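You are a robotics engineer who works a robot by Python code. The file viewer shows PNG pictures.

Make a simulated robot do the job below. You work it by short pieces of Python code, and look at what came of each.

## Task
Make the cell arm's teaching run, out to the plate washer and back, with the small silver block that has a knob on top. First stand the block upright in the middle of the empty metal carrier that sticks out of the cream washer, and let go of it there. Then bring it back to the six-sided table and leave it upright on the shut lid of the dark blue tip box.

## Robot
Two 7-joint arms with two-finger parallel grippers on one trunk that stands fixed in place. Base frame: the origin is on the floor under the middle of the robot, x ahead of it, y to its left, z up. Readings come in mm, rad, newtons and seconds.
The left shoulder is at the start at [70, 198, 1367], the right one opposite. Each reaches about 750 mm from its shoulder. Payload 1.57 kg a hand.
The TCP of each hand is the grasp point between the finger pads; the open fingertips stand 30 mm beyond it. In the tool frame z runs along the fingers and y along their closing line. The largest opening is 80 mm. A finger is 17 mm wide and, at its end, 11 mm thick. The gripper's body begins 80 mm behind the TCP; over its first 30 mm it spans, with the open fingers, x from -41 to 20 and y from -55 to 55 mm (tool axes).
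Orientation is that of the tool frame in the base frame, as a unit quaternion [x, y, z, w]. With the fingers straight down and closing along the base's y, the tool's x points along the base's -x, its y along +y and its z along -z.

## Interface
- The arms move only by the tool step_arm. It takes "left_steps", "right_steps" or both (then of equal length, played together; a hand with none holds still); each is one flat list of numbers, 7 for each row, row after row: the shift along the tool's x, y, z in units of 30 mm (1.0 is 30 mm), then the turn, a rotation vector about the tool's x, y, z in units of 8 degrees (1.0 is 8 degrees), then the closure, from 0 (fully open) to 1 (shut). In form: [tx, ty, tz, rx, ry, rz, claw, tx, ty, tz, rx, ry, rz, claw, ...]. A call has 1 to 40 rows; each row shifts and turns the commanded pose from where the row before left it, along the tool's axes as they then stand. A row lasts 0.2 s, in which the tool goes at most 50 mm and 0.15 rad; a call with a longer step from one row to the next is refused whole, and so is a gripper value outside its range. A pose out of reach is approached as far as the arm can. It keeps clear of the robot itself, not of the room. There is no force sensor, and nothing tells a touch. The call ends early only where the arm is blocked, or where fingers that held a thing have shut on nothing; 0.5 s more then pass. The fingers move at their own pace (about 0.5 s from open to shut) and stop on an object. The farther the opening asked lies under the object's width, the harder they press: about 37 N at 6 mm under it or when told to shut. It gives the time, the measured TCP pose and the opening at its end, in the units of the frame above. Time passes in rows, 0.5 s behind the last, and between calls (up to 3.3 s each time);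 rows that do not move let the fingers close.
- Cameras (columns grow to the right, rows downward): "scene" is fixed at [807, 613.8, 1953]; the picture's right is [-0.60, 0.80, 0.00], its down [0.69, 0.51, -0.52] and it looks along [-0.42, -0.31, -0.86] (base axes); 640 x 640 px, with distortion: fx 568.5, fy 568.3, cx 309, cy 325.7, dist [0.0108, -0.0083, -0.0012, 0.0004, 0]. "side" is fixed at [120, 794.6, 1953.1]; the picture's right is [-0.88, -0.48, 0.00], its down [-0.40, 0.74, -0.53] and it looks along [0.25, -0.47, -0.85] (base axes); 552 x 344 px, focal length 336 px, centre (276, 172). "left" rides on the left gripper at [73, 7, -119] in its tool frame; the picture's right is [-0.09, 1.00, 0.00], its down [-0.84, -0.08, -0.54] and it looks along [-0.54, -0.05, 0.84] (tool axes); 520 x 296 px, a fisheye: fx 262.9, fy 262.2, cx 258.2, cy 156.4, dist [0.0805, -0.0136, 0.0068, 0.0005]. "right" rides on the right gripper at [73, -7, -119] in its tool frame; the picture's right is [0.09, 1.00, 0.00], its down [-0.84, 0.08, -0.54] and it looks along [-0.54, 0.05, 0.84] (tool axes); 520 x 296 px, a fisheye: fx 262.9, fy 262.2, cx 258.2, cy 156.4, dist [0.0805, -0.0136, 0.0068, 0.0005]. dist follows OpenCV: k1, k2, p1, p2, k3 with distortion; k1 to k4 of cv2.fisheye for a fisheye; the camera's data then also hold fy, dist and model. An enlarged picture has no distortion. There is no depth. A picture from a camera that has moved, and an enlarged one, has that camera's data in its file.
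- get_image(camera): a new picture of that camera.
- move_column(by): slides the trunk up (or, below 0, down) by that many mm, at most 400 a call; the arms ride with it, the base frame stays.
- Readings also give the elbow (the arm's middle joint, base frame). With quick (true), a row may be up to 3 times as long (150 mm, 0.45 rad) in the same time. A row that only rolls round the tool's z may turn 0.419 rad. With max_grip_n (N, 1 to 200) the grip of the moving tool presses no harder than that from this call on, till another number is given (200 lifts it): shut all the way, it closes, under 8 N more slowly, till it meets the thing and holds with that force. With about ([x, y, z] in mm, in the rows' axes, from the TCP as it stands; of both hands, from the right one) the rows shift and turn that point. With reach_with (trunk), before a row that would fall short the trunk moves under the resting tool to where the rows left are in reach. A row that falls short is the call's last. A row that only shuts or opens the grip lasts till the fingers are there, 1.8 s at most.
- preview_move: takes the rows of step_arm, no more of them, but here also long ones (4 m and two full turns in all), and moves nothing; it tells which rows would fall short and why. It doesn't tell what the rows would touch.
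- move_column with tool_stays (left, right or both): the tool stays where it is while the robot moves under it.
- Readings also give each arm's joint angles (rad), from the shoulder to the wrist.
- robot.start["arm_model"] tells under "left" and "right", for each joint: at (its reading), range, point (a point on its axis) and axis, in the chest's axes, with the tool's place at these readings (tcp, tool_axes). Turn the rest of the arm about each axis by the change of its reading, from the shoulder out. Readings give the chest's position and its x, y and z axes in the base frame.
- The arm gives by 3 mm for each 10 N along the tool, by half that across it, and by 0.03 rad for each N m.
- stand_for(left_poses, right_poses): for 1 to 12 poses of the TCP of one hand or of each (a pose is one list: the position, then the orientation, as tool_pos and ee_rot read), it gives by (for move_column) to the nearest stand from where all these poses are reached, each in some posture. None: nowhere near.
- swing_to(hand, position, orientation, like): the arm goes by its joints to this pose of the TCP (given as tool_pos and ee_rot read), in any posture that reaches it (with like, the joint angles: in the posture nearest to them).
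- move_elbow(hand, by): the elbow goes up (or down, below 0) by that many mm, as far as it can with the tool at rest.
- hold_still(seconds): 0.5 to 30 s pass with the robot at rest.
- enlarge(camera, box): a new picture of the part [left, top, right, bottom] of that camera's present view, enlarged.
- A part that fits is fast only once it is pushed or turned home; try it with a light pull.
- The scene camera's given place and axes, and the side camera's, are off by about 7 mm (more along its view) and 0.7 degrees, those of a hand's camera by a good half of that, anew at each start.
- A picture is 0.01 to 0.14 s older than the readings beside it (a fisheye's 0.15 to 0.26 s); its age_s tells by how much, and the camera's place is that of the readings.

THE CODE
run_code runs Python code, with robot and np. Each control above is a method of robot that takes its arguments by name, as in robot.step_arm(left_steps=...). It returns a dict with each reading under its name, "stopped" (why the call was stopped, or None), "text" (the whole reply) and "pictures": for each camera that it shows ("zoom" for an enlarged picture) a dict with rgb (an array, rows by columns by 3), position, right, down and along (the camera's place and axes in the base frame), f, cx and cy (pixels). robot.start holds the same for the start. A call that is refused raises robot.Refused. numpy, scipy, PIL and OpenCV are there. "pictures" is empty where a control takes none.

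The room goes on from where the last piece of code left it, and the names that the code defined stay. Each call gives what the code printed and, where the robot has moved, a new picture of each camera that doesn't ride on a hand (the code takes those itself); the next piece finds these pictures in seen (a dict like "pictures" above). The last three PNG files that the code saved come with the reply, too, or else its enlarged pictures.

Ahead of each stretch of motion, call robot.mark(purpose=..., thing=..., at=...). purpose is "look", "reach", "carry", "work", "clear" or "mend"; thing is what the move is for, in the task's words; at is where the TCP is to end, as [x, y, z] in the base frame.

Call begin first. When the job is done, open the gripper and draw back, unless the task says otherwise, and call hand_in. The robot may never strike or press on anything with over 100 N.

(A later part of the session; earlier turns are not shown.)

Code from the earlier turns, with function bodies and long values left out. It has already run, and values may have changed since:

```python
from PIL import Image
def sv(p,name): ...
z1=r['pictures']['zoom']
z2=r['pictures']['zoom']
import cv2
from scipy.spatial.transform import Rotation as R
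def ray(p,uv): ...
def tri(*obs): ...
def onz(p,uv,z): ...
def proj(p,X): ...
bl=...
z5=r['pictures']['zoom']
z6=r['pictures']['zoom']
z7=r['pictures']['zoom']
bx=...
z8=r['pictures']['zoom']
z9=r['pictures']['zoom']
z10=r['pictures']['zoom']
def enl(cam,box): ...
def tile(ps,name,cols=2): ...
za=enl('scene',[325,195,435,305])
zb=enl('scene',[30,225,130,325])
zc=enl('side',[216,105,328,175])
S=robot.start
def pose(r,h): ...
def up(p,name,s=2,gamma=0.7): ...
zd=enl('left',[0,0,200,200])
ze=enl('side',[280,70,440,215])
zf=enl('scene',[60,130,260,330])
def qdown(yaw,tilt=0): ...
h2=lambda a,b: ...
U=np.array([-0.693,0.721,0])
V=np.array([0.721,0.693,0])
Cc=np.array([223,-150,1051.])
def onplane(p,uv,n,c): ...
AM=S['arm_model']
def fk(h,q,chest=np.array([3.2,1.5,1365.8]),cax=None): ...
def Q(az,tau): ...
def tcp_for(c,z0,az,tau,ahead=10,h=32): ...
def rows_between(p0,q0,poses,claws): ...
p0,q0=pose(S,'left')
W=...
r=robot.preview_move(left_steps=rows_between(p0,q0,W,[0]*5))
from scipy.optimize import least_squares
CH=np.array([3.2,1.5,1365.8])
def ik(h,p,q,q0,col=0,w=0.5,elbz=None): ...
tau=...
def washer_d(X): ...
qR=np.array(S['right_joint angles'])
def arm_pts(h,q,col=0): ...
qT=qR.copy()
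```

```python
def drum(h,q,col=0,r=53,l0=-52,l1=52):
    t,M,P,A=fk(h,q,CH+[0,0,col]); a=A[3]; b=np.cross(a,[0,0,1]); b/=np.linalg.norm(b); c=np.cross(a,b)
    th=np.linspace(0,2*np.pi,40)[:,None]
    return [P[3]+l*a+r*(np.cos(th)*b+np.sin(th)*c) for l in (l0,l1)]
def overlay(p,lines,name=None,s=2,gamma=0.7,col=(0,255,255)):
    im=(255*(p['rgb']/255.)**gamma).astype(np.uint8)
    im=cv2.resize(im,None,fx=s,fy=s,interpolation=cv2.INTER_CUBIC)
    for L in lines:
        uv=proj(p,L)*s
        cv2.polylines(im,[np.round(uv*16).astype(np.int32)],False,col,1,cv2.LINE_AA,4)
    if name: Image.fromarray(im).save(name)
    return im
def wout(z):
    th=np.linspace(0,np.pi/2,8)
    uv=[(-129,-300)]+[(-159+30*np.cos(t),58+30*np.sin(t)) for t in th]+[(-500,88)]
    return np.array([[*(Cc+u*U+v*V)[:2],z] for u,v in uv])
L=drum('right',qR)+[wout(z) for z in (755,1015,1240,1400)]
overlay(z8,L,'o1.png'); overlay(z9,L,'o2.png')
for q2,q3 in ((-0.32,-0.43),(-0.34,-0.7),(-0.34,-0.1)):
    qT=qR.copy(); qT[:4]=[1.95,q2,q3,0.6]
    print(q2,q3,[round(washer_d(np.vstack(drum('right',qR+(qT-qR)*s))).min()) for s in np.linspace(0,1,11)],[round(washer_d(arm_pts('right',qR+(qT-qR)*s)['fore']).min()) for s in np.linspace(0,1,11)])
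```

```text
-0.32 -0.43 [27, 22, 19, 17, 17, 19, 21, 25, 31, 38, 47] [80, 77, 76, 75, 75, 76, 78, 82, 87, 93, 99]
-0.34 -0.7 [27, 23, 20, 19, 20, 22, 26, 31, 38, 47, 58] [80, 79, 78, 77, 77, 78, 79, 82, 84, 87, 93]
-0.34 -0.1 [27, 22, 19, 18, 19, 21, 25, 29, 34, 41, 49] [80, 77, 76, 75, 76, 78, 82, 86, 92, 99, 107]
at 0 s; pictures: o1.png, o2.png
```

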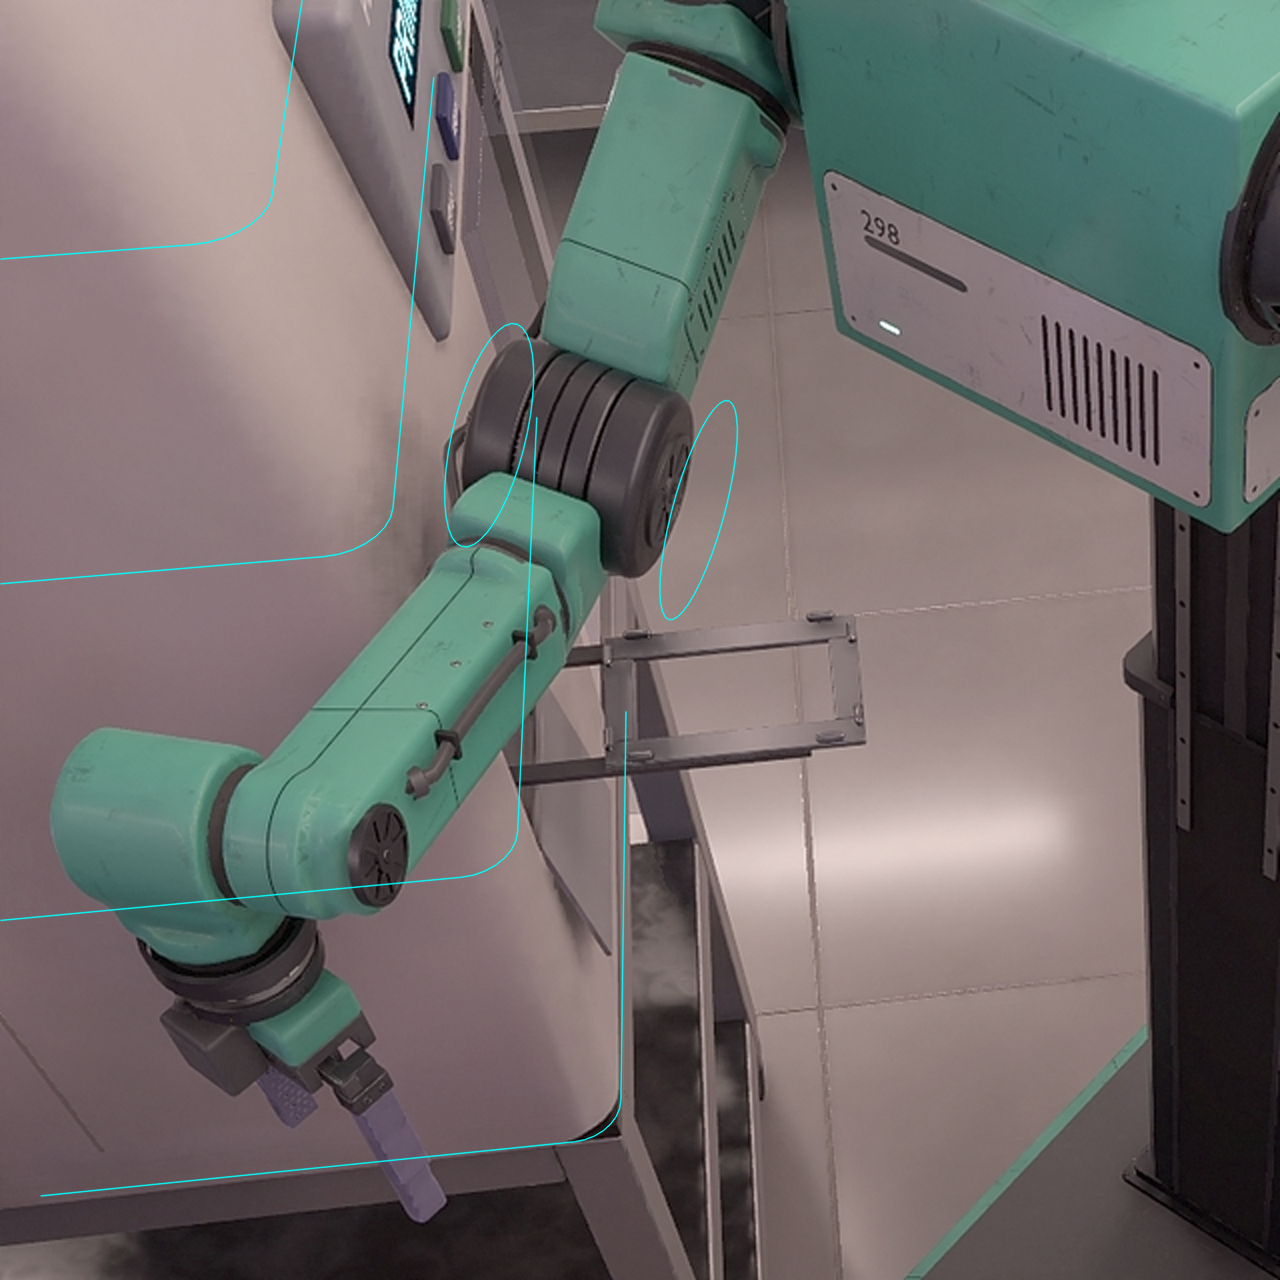

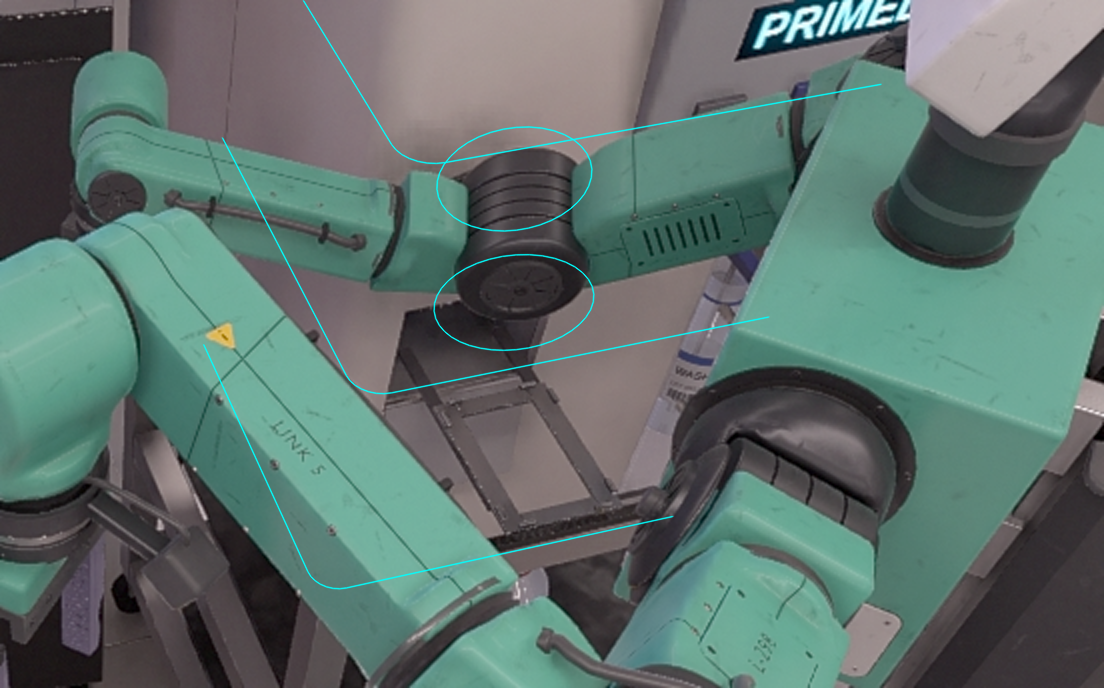

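```python
qT=qR.copy(); qT[:4]=[1.95,-0.33,-0.45,0.6]
t,M,P,A=fk('right',qT)
print(t,P[3])
robot.mark(purpose='clear',thing='room over the metal carrier of the washer',at=[float(x) for x in t])
r=robot.swing_to(hand='right',position=[float(x) for x in t],orientation=[float(x) for x in R.from_matrix(M).as_quat()],like=[float(x) for x in qT])
print(r['text']); cur=r
```

```text
[ 595.75  -33.23 1542.49] [ 276.41 -106.31 1475.38]
time: 2.2
left_tool_pos: [365.1, 399.6, 1321.8]
left_ee_rot: [0.0, 1.0, -0.002, -0.001]
left_grip_width: 80.2
left_joint angles: [0.218, 1.911, 0.162, 1.941, 2.033, -1.792, 0.412]
left_elbow: [77.0, 431.5, 1459.3]
right_tool_pos: [597.3, -31.7, 1543.5]
right_ee_rot: [-0.014, 0.928, -0.046, 0.369]
right_grip_width: 79.9
right_joint angles: [1.941, -0.321, -0.459, 0.627, 0.251, -1.833, 0.466]
right_elbow: [280.7, -108.6, 1471.7]
trunk travel left (down, up): [-940.0, 0.0]
chest position: [3.0, 1.8, 1365.8]
chest axes: [[1.0, 0.0, -0.0024], [0.0, 1.0, -0.0016], [0.0024, 0.0016, 1.0]]
at 2 s; pictures: scene, side
```

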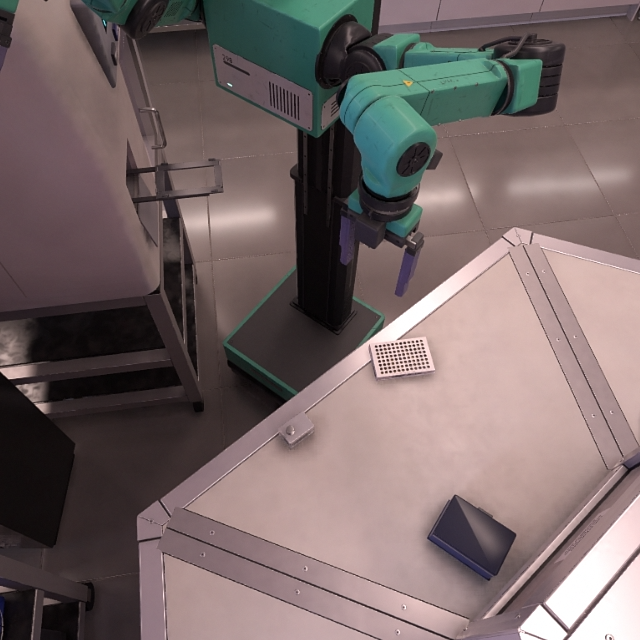

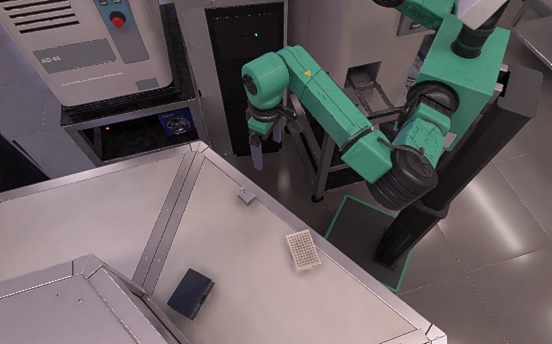

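```python
c1=enl('scene',[150,141,226,217]); up(c1,'c1.png')
c2=enl('side',[338,78,406,120]); up(c2,'c2.png')
f1=enl('left',[135,105,205,175]); f2=enl('left',[295,95,365,165])
tile([(255*(f['rgb']/255.)**0.6).astype(np.uint8) for f in (f1,f2)],'f.png')
p,q=pose(cur,'left')
for f,y in ((f1,-40.1),(f2,40.1)):
    print(proj(f,p+q.apply([[8.5,y,30],[-8.5,y,30],[8.5,y*51/40,30]])))
```

```text
[[443.01 126.28]
 [482.69 286.05]
 [325.66 136.69]]
[[201.31 114.1 ]
 [193.48 286.16]
 [328.49 102.82]]
at 2 s; pictures: c1.png, c2.png, f.png
```

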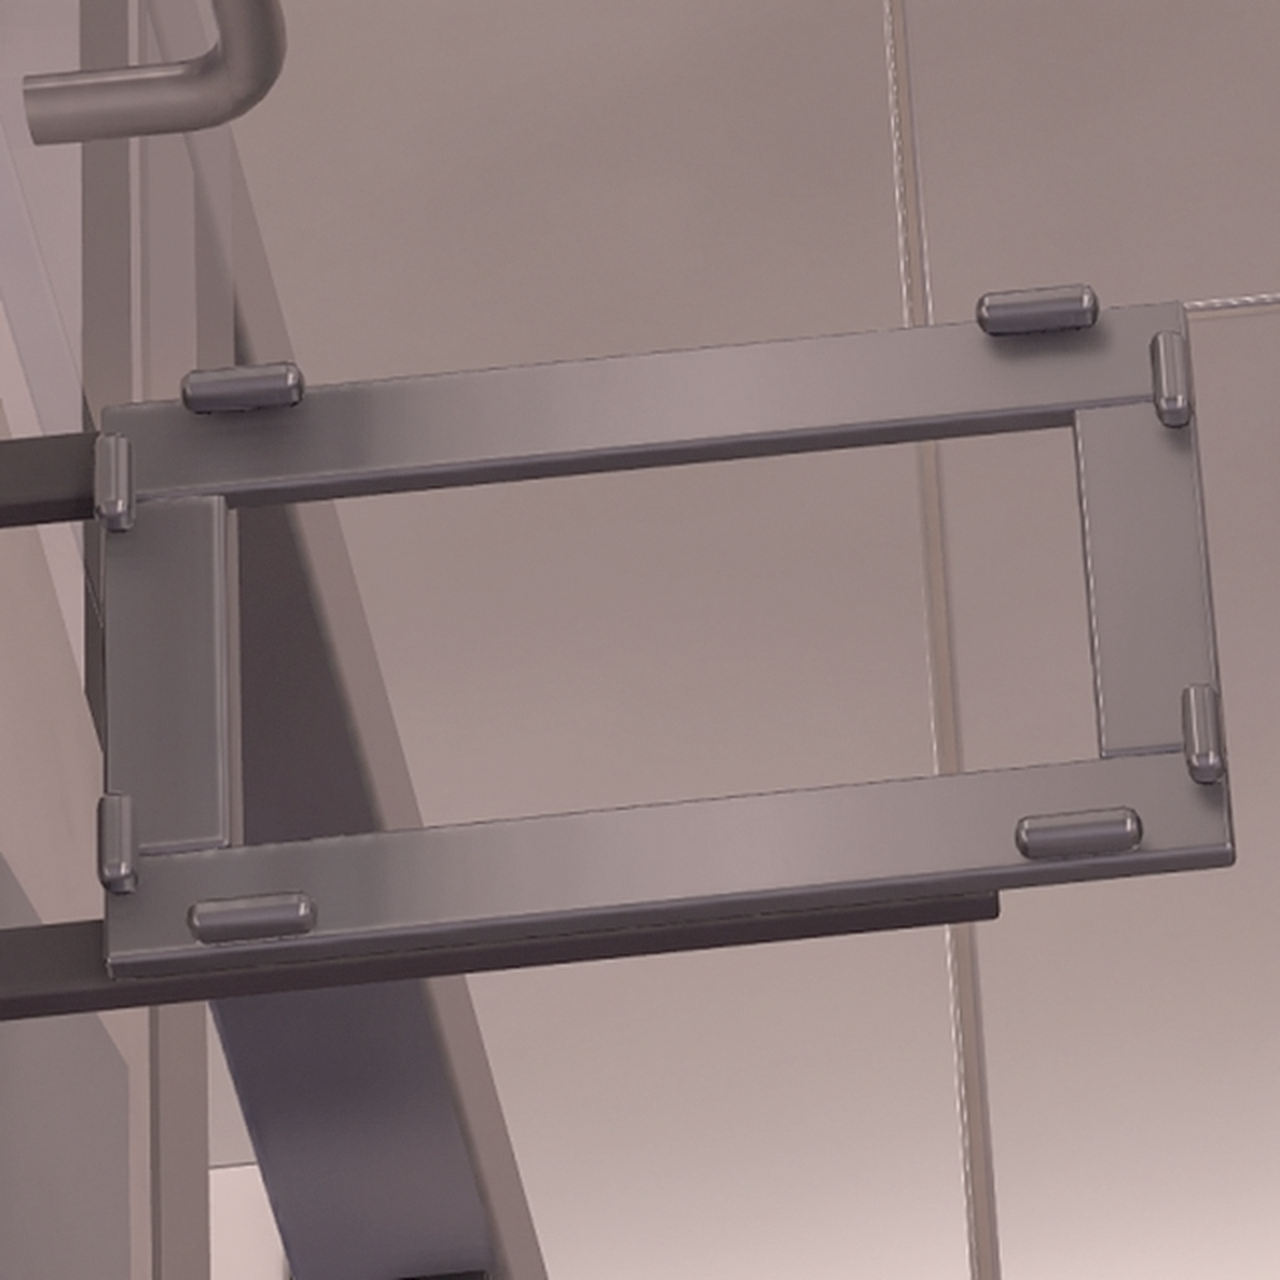

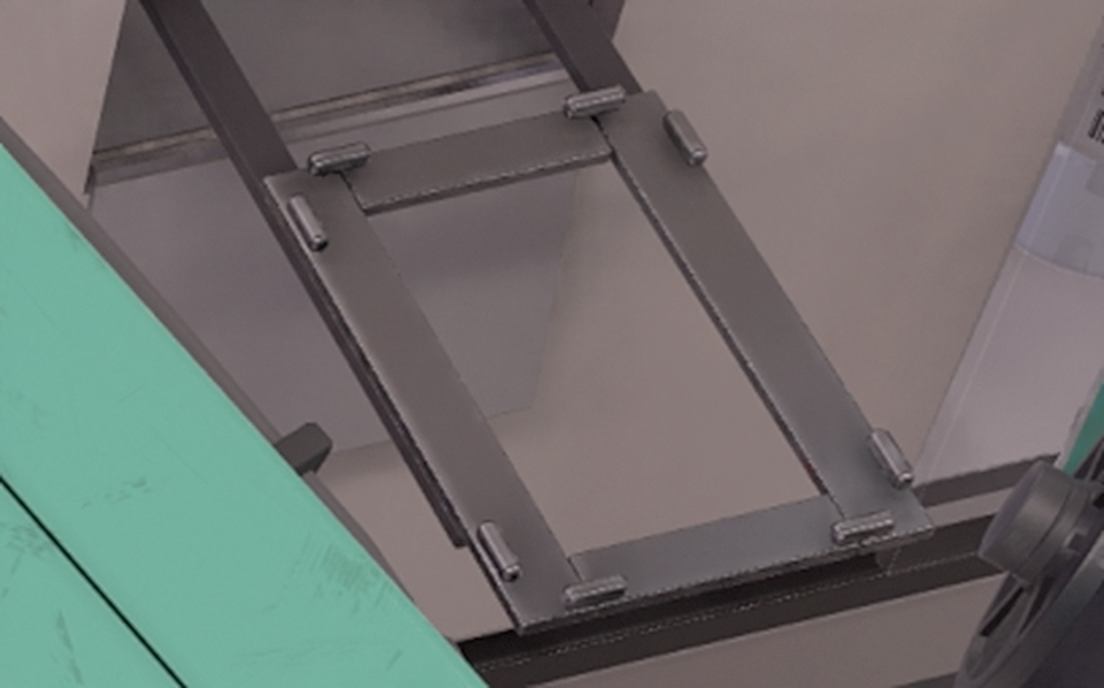

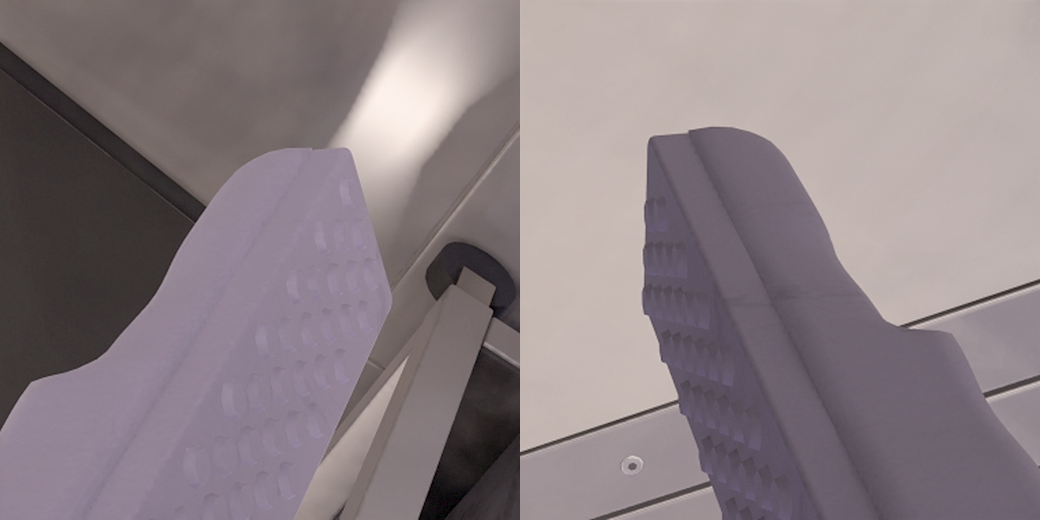

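```python
def corr(p,c):
    Rn=np.stack([p['right'],p['down'],p['along']],1); Rt=Rn@cv2.Rodrigues(np.radians(c[3:6]))[0]
    d=dict(p); d['position']=p['position']+Rn@c[:3]; d['right'],d['down'],d['along']=Rt.T
    return d
def rect(x,y,z,yaw,a,b):
    c,s=np.cos(np.radians(yaw)),np.sin(np.radians(yaw)); return np.array([x+a*c-b*s,y+a*s+b*c,z])
PAR=dict(scene=np.zeros(6),side=np.zeros(6),left=np.zeros(6),
 blk=np.array([490,344,886,-15.7,60,40,24.]),car=np.array([223,-150,1051,44.,100,145,64,113]),box=np.array([463,720,902,2,84,123.]),knob=np.array([505,340,900.]))
def B(i,j,k=0): return lambda P:rect(P['blk'][0],P['blk'][1],P['blk'][2]-k*P['blk'][6],P['blk'][3],i*P['blk'][4]/2,j*P['blk'][5]/2)
def Co(i,j): return lambda P:rect(*P['car'][:4],i*P['car'][4]/2,j*P['car'][5]/2)
def Ci(i,j): return lambda P:rect(*P['car'][:4],i*P['car'][6]/2,j*P['car'][7]/2)
def Bx(i,j): return lambda P:rect(*P['box'][:4],i*P['box'][4]/2,j*P['box'][5]/2)
def Fx(X): return lambda P:X
def Fr(n): return lambda P:P[n]
OBS=[]
def ob(cam,p,uv,fn,sig=1.5): OBS.append((cam,p,np.array(uv,float),fn,sig))
for (a,b),c,ij in zip(bl[:4],((177,371),(201,180),(338,205),(305,391)),((1,-1),(-1,-1),(-1,1),(1,1))):
    ob('scene',z1,a,B(*ij));ob('side',z2,b,B(*ij));ob('left',z10,c,B(*ij))
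ob('scene',z1,(246,441),B(1,1,1));ob('side',z2,(277,241),B(-1,1,1));ob('left',z10,(210,136),B(-1,-1,1));ob('left',z10,(343,160),B(-1,1,1))
ob('scene',z1,(241,272),Fr('knob'));ob('side',z2,(239,119),Fr('knob'));ob('left',z10,(244,352),Fr('knob'))
for a,b,fn in (((102,407),(654,90),Co(-1,-1)),((1183,301),(933,529),Co(-1,1)),((1234,849),(519,629),Co(1,1)),((108,962),(263,177),Co(1,-1)),((224,493),(610,150),Ci(-1,-1)),((1074,411),(828,494),Ci(-1,1)),((1101,757),(568,556),Ci(1,1)),((229,847),(364,207),Ci(1,-1))):
    ob('scene',c1,h2(*a),fn);ob('side',c2,h2(*b),fn)
for (a,b,c),ij in zip(bx,((-1,-1),(-1,1),(1,1),(1,-1))):
    ob('scene',z5,a,Bx(*ij),4);ob('side',z6,b,Bx(*ij),3);ob('left',z7,c,Bx(*ij),3)
pl,ql=pose(S,'left');pr,qr=pose(S,'right');pl2,ql2=pose(cur,'left')
ob('scene',za,(139.5,390),Fx(pl+ql.apply([0,-40.1,30])),4);ob('scene',zb,(312,407),Fx(pr+qr.apply([0,-40,30])),4);ob('side',zc,(297.5,181),Fx(pl+ql.apply([0,-40.1,30])),2)
for f,uv,l in ((f1,(350,147),[8.2,-40.8,30]),(f1,(392,300),[-8.2,-40.8,30]),(f2,(130,136),[8.2,40.8,30]),(f2,(124,303),[-8.2,40.8,30])):
    ob('left',f,uv,Fx(pl2+ql2.apply(l)),7)
for n,a,b in (('sc',h2(513,487),h2(641,1046)),('fl',h2(303,486),h2(625,747))):
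    PAR[n]=tri((zd,a),(zf,b))[0]; ob('left',zd,a,Fr(n),1);ob('scene',zf,b,Fr(n),1.5)
def solve(verbose=True):
    global PAR
    ks=list(PAR); ix=np.cumsum([0]+[len(PAR[k]) for k in ks])
    un=lambda x:{k:x[ix[i]:ix[i+1]] for i,k in enumerate(ks)}
    def f(x):
        P=un(x); e=[(proj(corr(p,P[c]),fn(P))[0]-uv)/s for c,p,uv,fn,s in OBS]
        e+=[P['scene']/[5,5,9,.5,.5,.5],P['side']/[5,5,9,.5,.5,.5],P['left']/[3,3,5,.3,.3,.3]]
        return np.concatenate(e)
    s=least_squares(f,np.concatenate([PAR[k] for k in ks]),loss='soft_l1',f_scale=2)
    PAR=un(s.x); sd=un(np.sqrt(np.diag(np.linalg.pinv(s.jac.T@s.jac))))
    if verbose:
        for k in ks: print(k,PAR[k],'+-',sd[k])
        print(np.round(np.linalg.norm(s.fun[:2*len(OBS)].reshape(-1,2),axis=1),1))
solve()
```

```text
scene [ 0.42 -2.27 11.27 -0.22  0.24 -0.29] +- [2.75 2.83 3.05 0.18 0.16 0.15]
side [-3.31 -3.1  -6.34 -0.4  -0.3  -0.09] +- [2.91 2.69 3.44 0.16 0.17 0.2 ]
left [ 6.86 -2.37  1.8  -0.18  0.19 -0.08] +- [0.52 0.66 1.07 0.19 0.13 0.18]
blk [491.95 355.68 898.33 -15.34  58.57  38.96  39.23] +- [1.18 0.91 2.75 0.26 0.36 0.3  0.99]
car [ 229.23 -134.84 1055.72   45.14   98.4   140.35   62.26  109.56] +- [2.06 2.46 2.91 0.21 0.65 0.7  0.54 0.59]
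box [462.91 726.28 908.12   2.12  82.42 120.41] +- [1.81 1.99 2.91 0.36 0.95 1.  ]
knob [506.14 351.51 910.77] +- [1.17 0.93 2.74]
sc [ 377.65 -164.2   761.98] +- [2.27 4.51 6.42]
fl [ 345.26 -155.97  920.96] +- [2.03 3.81 4.49]
[0.5 0.7 0.7 0.3 1.5 0.5 0.1 0.6 1.2 0.2 0.8 0.7 0.5 0.9 1.7 1.7 0.3 0.6 0.4 0.2 0.2 0.4 0.4 0.1 1.2 0.4 0.4 0.4 0.9 0.1 0.5 0.5 0.3 0.8 0.7 0.3 0.7
 0.1 0.3 0.4 0.4 0.4 0.5 0.5 0.9 0.2 0.7 0.1 0.4 0.2 0.1 0.2 0.1 0.3 0.1 0.1 0.  0. ]
at 2 s; pictures: none, as the robot has not moved
```

```python
from scipy.interpolate import CubicSpline, PchipInterpolator
def path(r,wps,step=42,ang=0.12,nmin=3):
    # wps: list of (pos, az, tau); smooth curve from the present pose
    p0,q0=pose(r,'left'); M=q0.as_matrix()
    az0=np.degrees(np.arctan2(-M[0,1],M[1,1])); a=np.radians(az0)
    tau0=np.degrees(np.arctan2(M[0,2]*np.cos(a)+M[1,2]*np.sin(a),-M[2,2]))
    res=(Q(az0,tau0).inv()*q0).as_rotvec()
    K=np.array([[*p0,az0,tau0,*res]]+[[*w[0],w[1],w[2],*(w[3] if len(w)>3 else (0,0,0))] for w in wps])
    cost=lambda D:np.maximum(np.linalg.norm(D[:,:3],axis=1)/step,np.radians(np.linalg.norm(D[:,3:5],axis=1))/ang)
    s=np.r_[0,np.cumsum(cost(np.diff(K,axis=0)))]
    D=PchipInterpolator(s,K)(np.linspace(0,s[-1],600)); c=np.r_[0,np.cumsum(cost(np.diff(D,axis=0)))]
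    n=nmin
    while True:
        v=np.minimum(1,np.minimum(np.arange(1,n+1)/2.5,np.arange(n,0,-1)/3.5))
        if v.sum()>=c[-1]: break
        n+=1
    cs=np.cumsum(v)/v.sum()*c[-1]
    X=np.stack([np.interp(cs,c,D[:,i]) for i in range(8)],1)
    return [(x[:3],Q(x[3],x[4])*R.from_rotvec(x[5:])) for x in X]
def go(wps,claw,**kw):
    global cur
    sk={k:kw.pop(k) for k in ('max_grip_n','reach_with') if k in kw}
    ps=path(cur,wps,**kw)
    cur=robot.step_arm(left_steps=rows_between(*pose(cur,'left'),ps,[claw]*len(ps)),**sk)
    print(len(ps),'rows; aim',ps[-1][0]); show(cur)
def show(r):
    p,q=pose(r,'left'); M=q.as_matrix(); az=np.degrees(np.arctan2(-M[0,1],M[1,1]))
    print(r['stopped'],r['time'],p,'az %.2f tau %.2f roll %.2f'%(az,np.degrees(np.arccos(-M[2,2])),np.degrees(M[2,1])),'w',r['left_grip_width'],r['left_joint angles'],r['left_elbow'],r['chest position'],'R',r['right_elbow'])
azb=PAR['blk'][3]; zt=PAR['blk'][2]-PAR['blk'][6]
G=tcp_for(PAR['blk'],zt,azb,45,6,32); PG=tcp_for(PAR['blk'],zt,azb,45,61,97)
azc=PAR['car'][3]+32-180
W=[(PG,Q(azb,45)),(G,Q(azb,45)),(G+[-10,0,100],Q(azb,45)),(np.array([430,130,1130.]),Q(-55,45)),(tcp_for(PAR['car'],1056,azc,45,40,85),Q(azc,45)),(tcp_for(PAR['car'],1056,azc,45,6,32),Q(azc,45))]
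r=robot.preview_move(left_steps=rows_between(*pose(cur,'left'),W,[0]*len(W))); print(r['text'])
if 'row' not in str(r['left hand would fall short']) or 'no row' in str(r['left hand would fall short']):
    robot.mark(purpose='reach',thing='small silver block with a knob',at=[float(x) for x in G])
    go([(PG,azb,45)],0.0)
    g1=robot.get_image(camera='left')['pictures']['left']; up(g1,'g1.png')
```

```text
left hand would fall short: row 5, 6 (row 5: the arm would meet the robot's body; short by 167.0 mm and 0.471 rad; another posture of the arm reaches the last pose; with reach_with the robot looks for a place from which the rows are in reach)
at 2 s; pictures: scene, side
```

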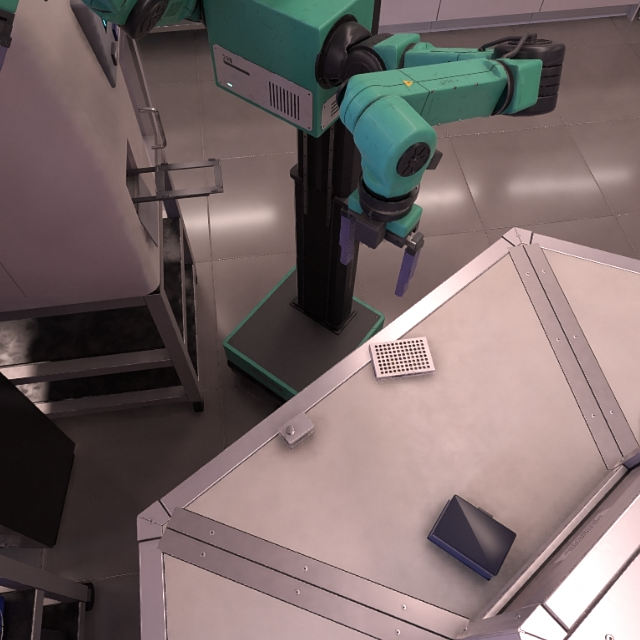

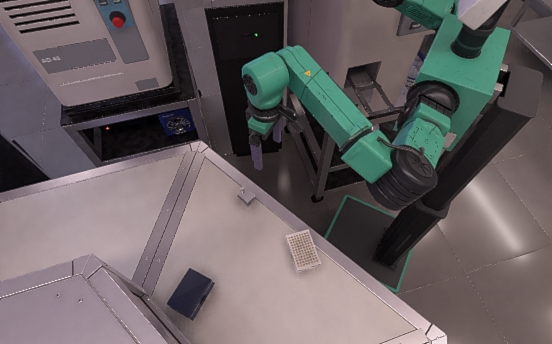

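```python
def pv(W):
    r=robot.preview_move(left_steps=rows_between(*pose(cur,'left'),W,[0]*len(W))); return r['text'][27:190]
for tau in (40,45,50,55):
  for nm,mid in (('a',[((450,100,1050),-45),((340,-90,1110),-75)]),('b',[((420,120,1000),-60),((290,-40,1110),-95)])):
    W=[(PG,Q(azb,tau)),(G,Q(azb,tau)),(G+[-5,0,60],Q(azb,tau))]+[(np.array(p,float),Q(a,tau)) for p,a in mid]+[(tcp_for(PAR['car'],1056,azc,tau,6,55),Q(azc,tau)),(tcp_for(PAR['car'],1056,azc,tau,6,32),Q(azc,tau))]
    print(tau,nm,pv(W))
```

```text
40 a 
40 b 
45 a 
45 b 
50 a 
50 b 
55 a 
55 b
at 2 s; pictures: scene, side
```

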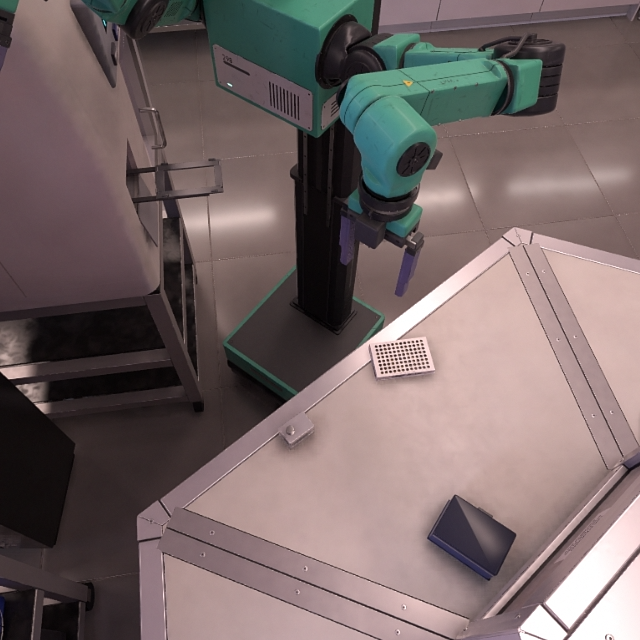

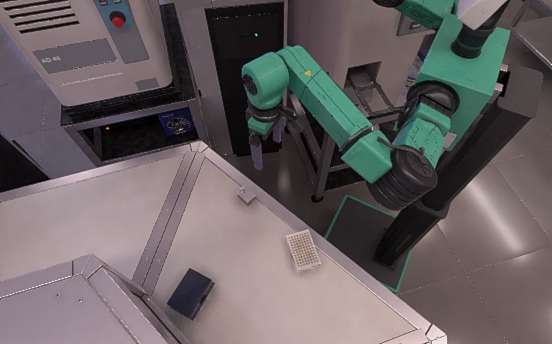

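```python
def pv(W):
    r=robot.preview_move(left_steps=rows_between(*pose(cur,'left'),W,[0]*len(W))); return r['text'][:130]
for tau in (40,45):
  for back,h in ((6,55),(6,85),(6,110),(50,55),(50,80),(80,55)):
    mid=[((450,100,1050),-45),((340,-90,1110),-75)]
    W=[(PG,Q(azb,tau)),(G,Q(azb,tau)),(G+[-5,0,60],Q(azb,tau))]+[(np.array(p,float),Q(a,tau)) for p,a in mid]+[(tcp_for(PAR['car'],1056,azc,tau,6,55),Q(azc,tau)),(tcp_for(PAR['car'],1056,azc,tau,6,32),Q(azc,tau)),(tcp_for(PAR['car'],1056,azc,tau,back,h),Q(azc,tau))]
    x,e=ik('left',*W[-1],[0.23,0.32,-1.15,2.32,0.73,-1.37,-0.41])
    print(tau,back,h,pv(W),x)
```

```text
40 6 55 every row is in reach [ 0.29  0.27 -1.13  2.38  0.72 -1.55 -0.31]
40 6 85 every row is in reach [ 0.31  0.2  -1.08  2.42  0.75 -1.66 -0.26]
40 6 110 every row is in reach [ 0.35  0.14 -1.05  2.45  0.79 -1.75 -0.21]
40 50 55 every row is in reach [ 0.33  0.48 -1.06  2.49  0.87 -1.48 -0.32]
40 50 80 every row is in reach [ 0.1   0.18 -0.88  2.5   0.73 -1.81 -0.46]
40 80 55 every row is in reach [-0.09  0.12 -0.73  2.5   0.66 -1.88 -0.69]
45 6 55 every row is in reach [ 0.19  0.28 -1.06  2.39  0.73 -1.5  -0.4 ]
45 6 85 every row is in reach [ 0.24  0.24 -1.04  2.44  0.77 -1.58 -0.33]
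45 6 110 every row is in reach [ 0.27  0.17 -1.    2.47  0.8  -1.67 -0.28]
45 50 55 every row is in reach [ 0.15  0.43 -0.93  2.49  0.86 -1.49 -0.46]
45 50 80 every row is in reach [-0.06  0.08 -0.78  2.5   0.68 -1.84 -0.62]
45 80 55 every row is in reach [-0.17  0.08 -0.65  2.5   0.69 -1.86 -0.79]
at 2 s; pictures: scene, side
```

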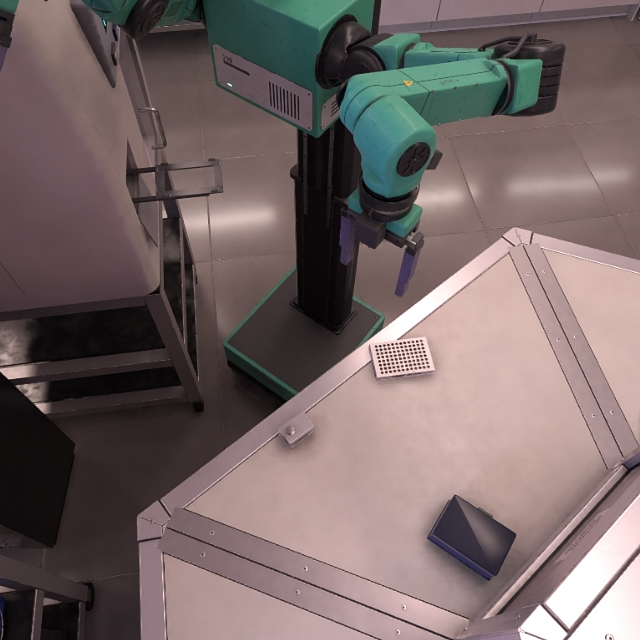

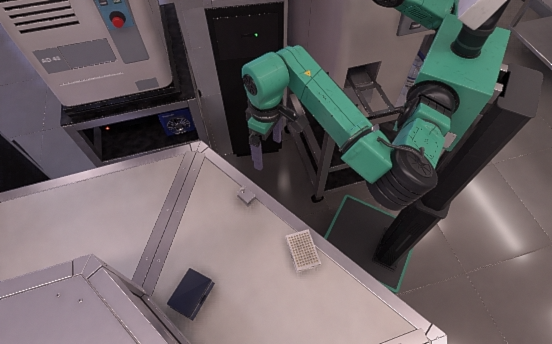

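```python
robot.mark(purpose='reach',thing='small silver block with a knob',at=[float(x) for x in G])
go([(PG,azb,45)],0.0)
g1=robot.get_image(camera='left')['pictures']['left']; up(g1,'g1.png')
def blk_lines(P):
    L=[np.array([B(i,j,k)(P) for i,j in ((1,1),(1,-1),(-1,-1),(-1,1),(1,1))]) for k in (0,1)]
    return L+[np.array([B(i,j,0)(P),B(i,j,1)(P)]) for i in (1,-1) for j in (1,-1)]
def boxfor(p,pts,m=8,W=520,H=296):
    uv=proj(p,pts); a=uv.min(0)-m;b=uv.max(0)+m; c=(a+b)/2; s=min(max(b-a)/2,H/2)
    c=np.clip(c,s,[W-s,H-s]); return [c[0]-s,c[1]-s,c[0]+s,c[1]+s]
g2=enl('left',boxfor(corr(g1,PAR['left']),np.vstack(blk_lines(PAR)),12))
up(g2,'g2.png'); overlay(corr(g2,PAR['left']),blk_lines(PAR),'g2o.png');
```

```text
11 rows; aim [433.12 371.83 956.1 ]
None 6.3 [432.1 372.6 956. ] az -15.16 tau 45.02 roll 0.32 w 80.2 [-0.51, 0.738, 0.113, 1.88, 0.878, -0.59, -0.241] [3.6, 369.6, 1194.1] [4.2, 1.9, 1366.2] R [280.7, -108.6, 1471.7]
at 6 s; pictures: scene, side, g1.png, g2.png, g2o.png
```

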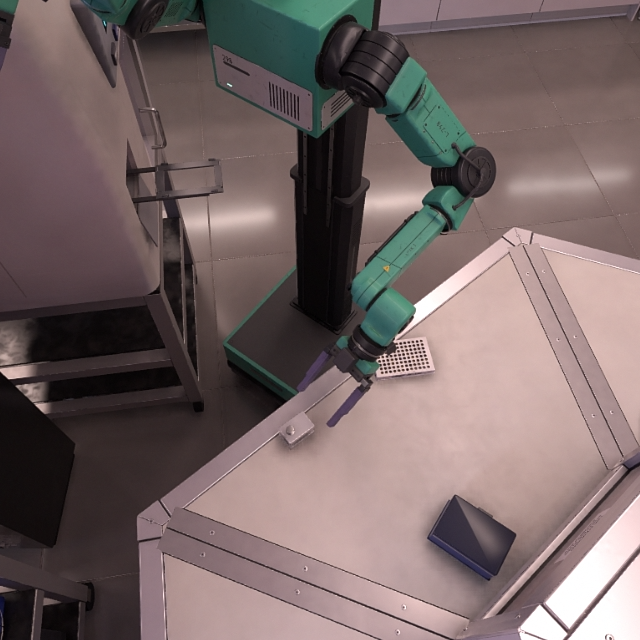

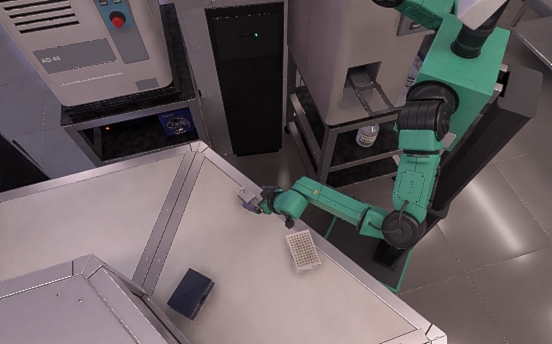

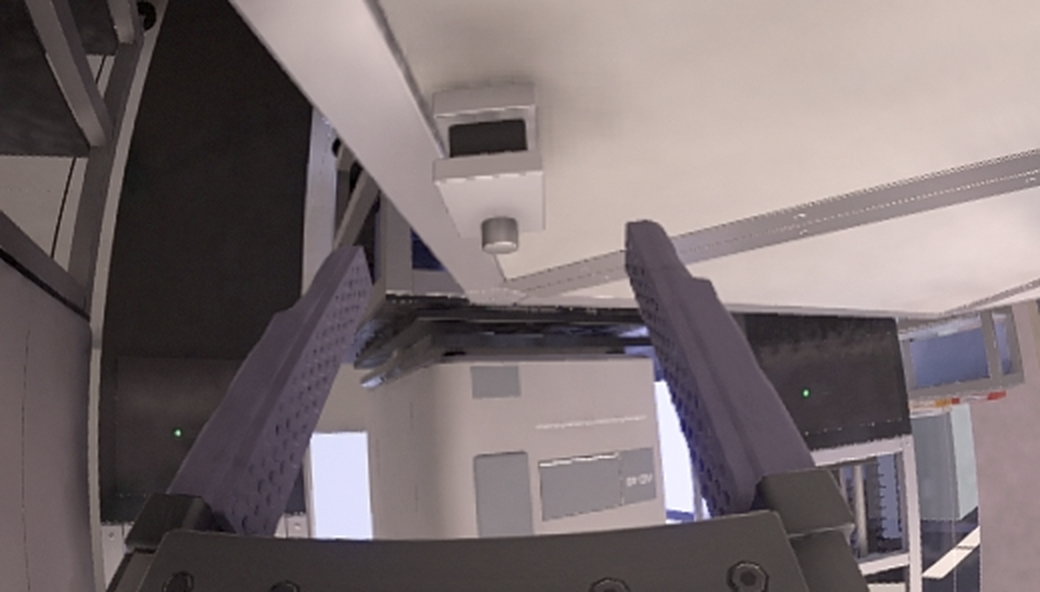

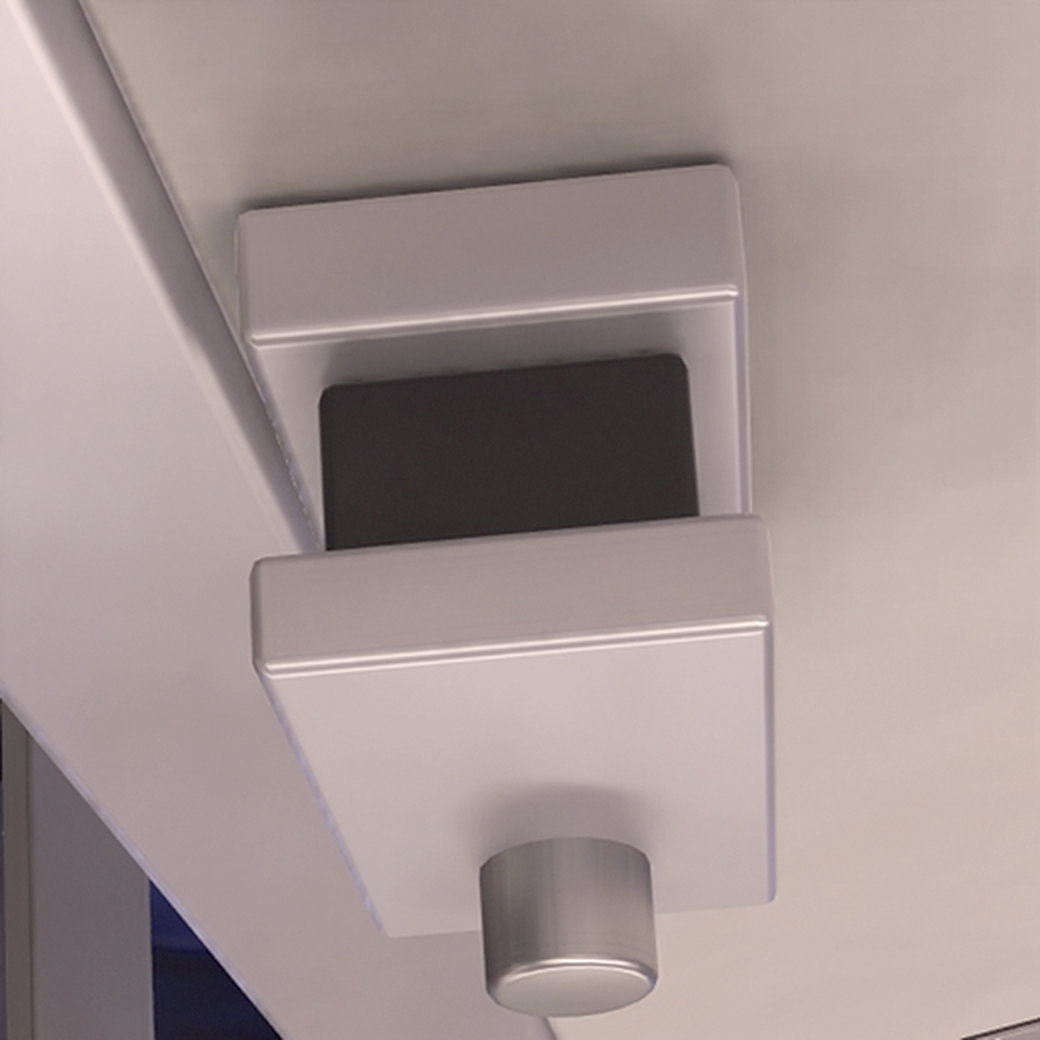

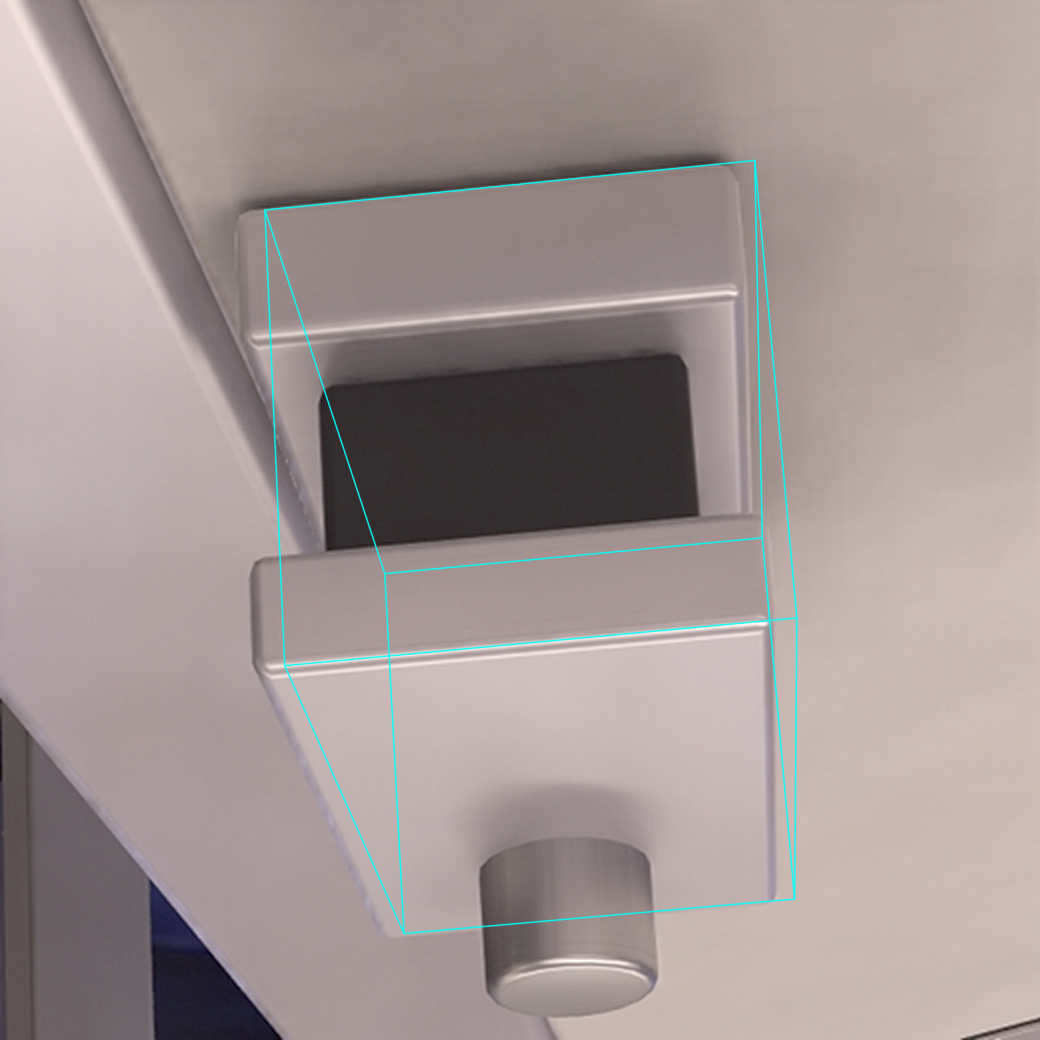

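```python
for uv,fn in (((243,211),B(-1,-1,1)),((730,165),B(-1,1,1)),((260,672),B(-1,-1)),((769,622),B(-1,1)),((386,937),B(1,-1)),((773,902),B(1,1))):
    ob('left',g2,h2(*uv),fn,2.5)
ob('left',g2,h2(572,987),Fr('knob'),2.5)
solve()
azb=PAR['blk'][3]; zt=PAR['blk'][2]-PAR['blk'][6]/2-20
G=tcp_for(PAR['blk'],zt,azb,45,7,33.5); print(zt,G)
go([(G+[-12,3.3,25],azb,45),(G,azb,45)],0.15,step=28)
g3=robot.get_image(camera='left')['pictures']['left']; up(g3,'g1.png')
g4=enl('left',boxfor(corr(g3,PAR['left']),np.vstack(blk_lines(PAR)),35))
up(g4,'g2.png'); overlay(corr(g4,PAR['left']),blk_lines(PAR),'g2o.png');
```

```text
scene [ 1.22 -0.09 13.29 -0.05  0.16 -0.24] +- [2.66 2.51 2.1  0.14 0.15 0.15]
side [-5.39 -2.04 -4.46 -0.3  -0.14 -0.14] +- [2.69 2.46 2.47 0.12 0.14 0.18]
left [ 7.74 -2.28  1.99 -0.11 -0.06 -0.14] +- [0.36 0.5  0.97 0.11 0.06 0.16]
blk [491.12 353.94 898.55 -15.39  58.47  38.82  39.28] +- [0.91 0.47 0.49 0.23 0.28 0.23 0.43]
car [ 228.8  -135.7  1057.02   45.11   98.55  140.22   62.36  109.45] +- [1.63 1.93 2.16 0.2  0.57 0.52 0.5  0.46]
box [462.34 723.92 907.68   2.09  82.24 120.07] +- [1.58 0.97 1.77 0.36 0.89 0.87]
knob [505.32 349.76 910.61] +- [0.91 0.52 0.58]
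sc [ 376.12 -166.9   762.68] +- [1.76 3.63 5.13]
fl [ 343.96 -158.05  922.  ] +- [1.63 3.22 3.76]
[0.6 0.6 0.7 0.4 1.4 0.4 0.2 0.6 1.2 0.4 0.7 0.5 0.7 0.9 1.9 1.7 0.4 0.8 0.1 0.1 0.3 0.4 0.5 0.3 1.4 0.5 0.5 0.4 1.  0.1 0.4 0.4 0.3 0.7 0.8 0.4 0.7
 0.  0.2 0.4 0.3 0.4 0.6 0.5 0.9 0.2 0.7 0.4 1.5 0.4 0.3 0.3 0.2 0.1 0.2 0.2 0.4 0.5 0.4 0.4 0.5 0.3 0.1 0.7 0.3]
858.9123230884969 [484.37 355.8  892.41]
6 rows; aim [484.37 355.8  892.41]
None 7.9 [483.8 354.6 894.2] az -15.67 tau 45.10 roll 0.03 w 67.7 [-0.127, 0.648, -0.171, 1.491, 0.899, -0.511, -0.365] [73.9, 344.8, 1159.9] [4.5, 1.7, 1366.2] R [280.7, -108.6, 1471.7]
at 8 s; pictures: scene, side, g1.png, g2.png, g2o.png
```

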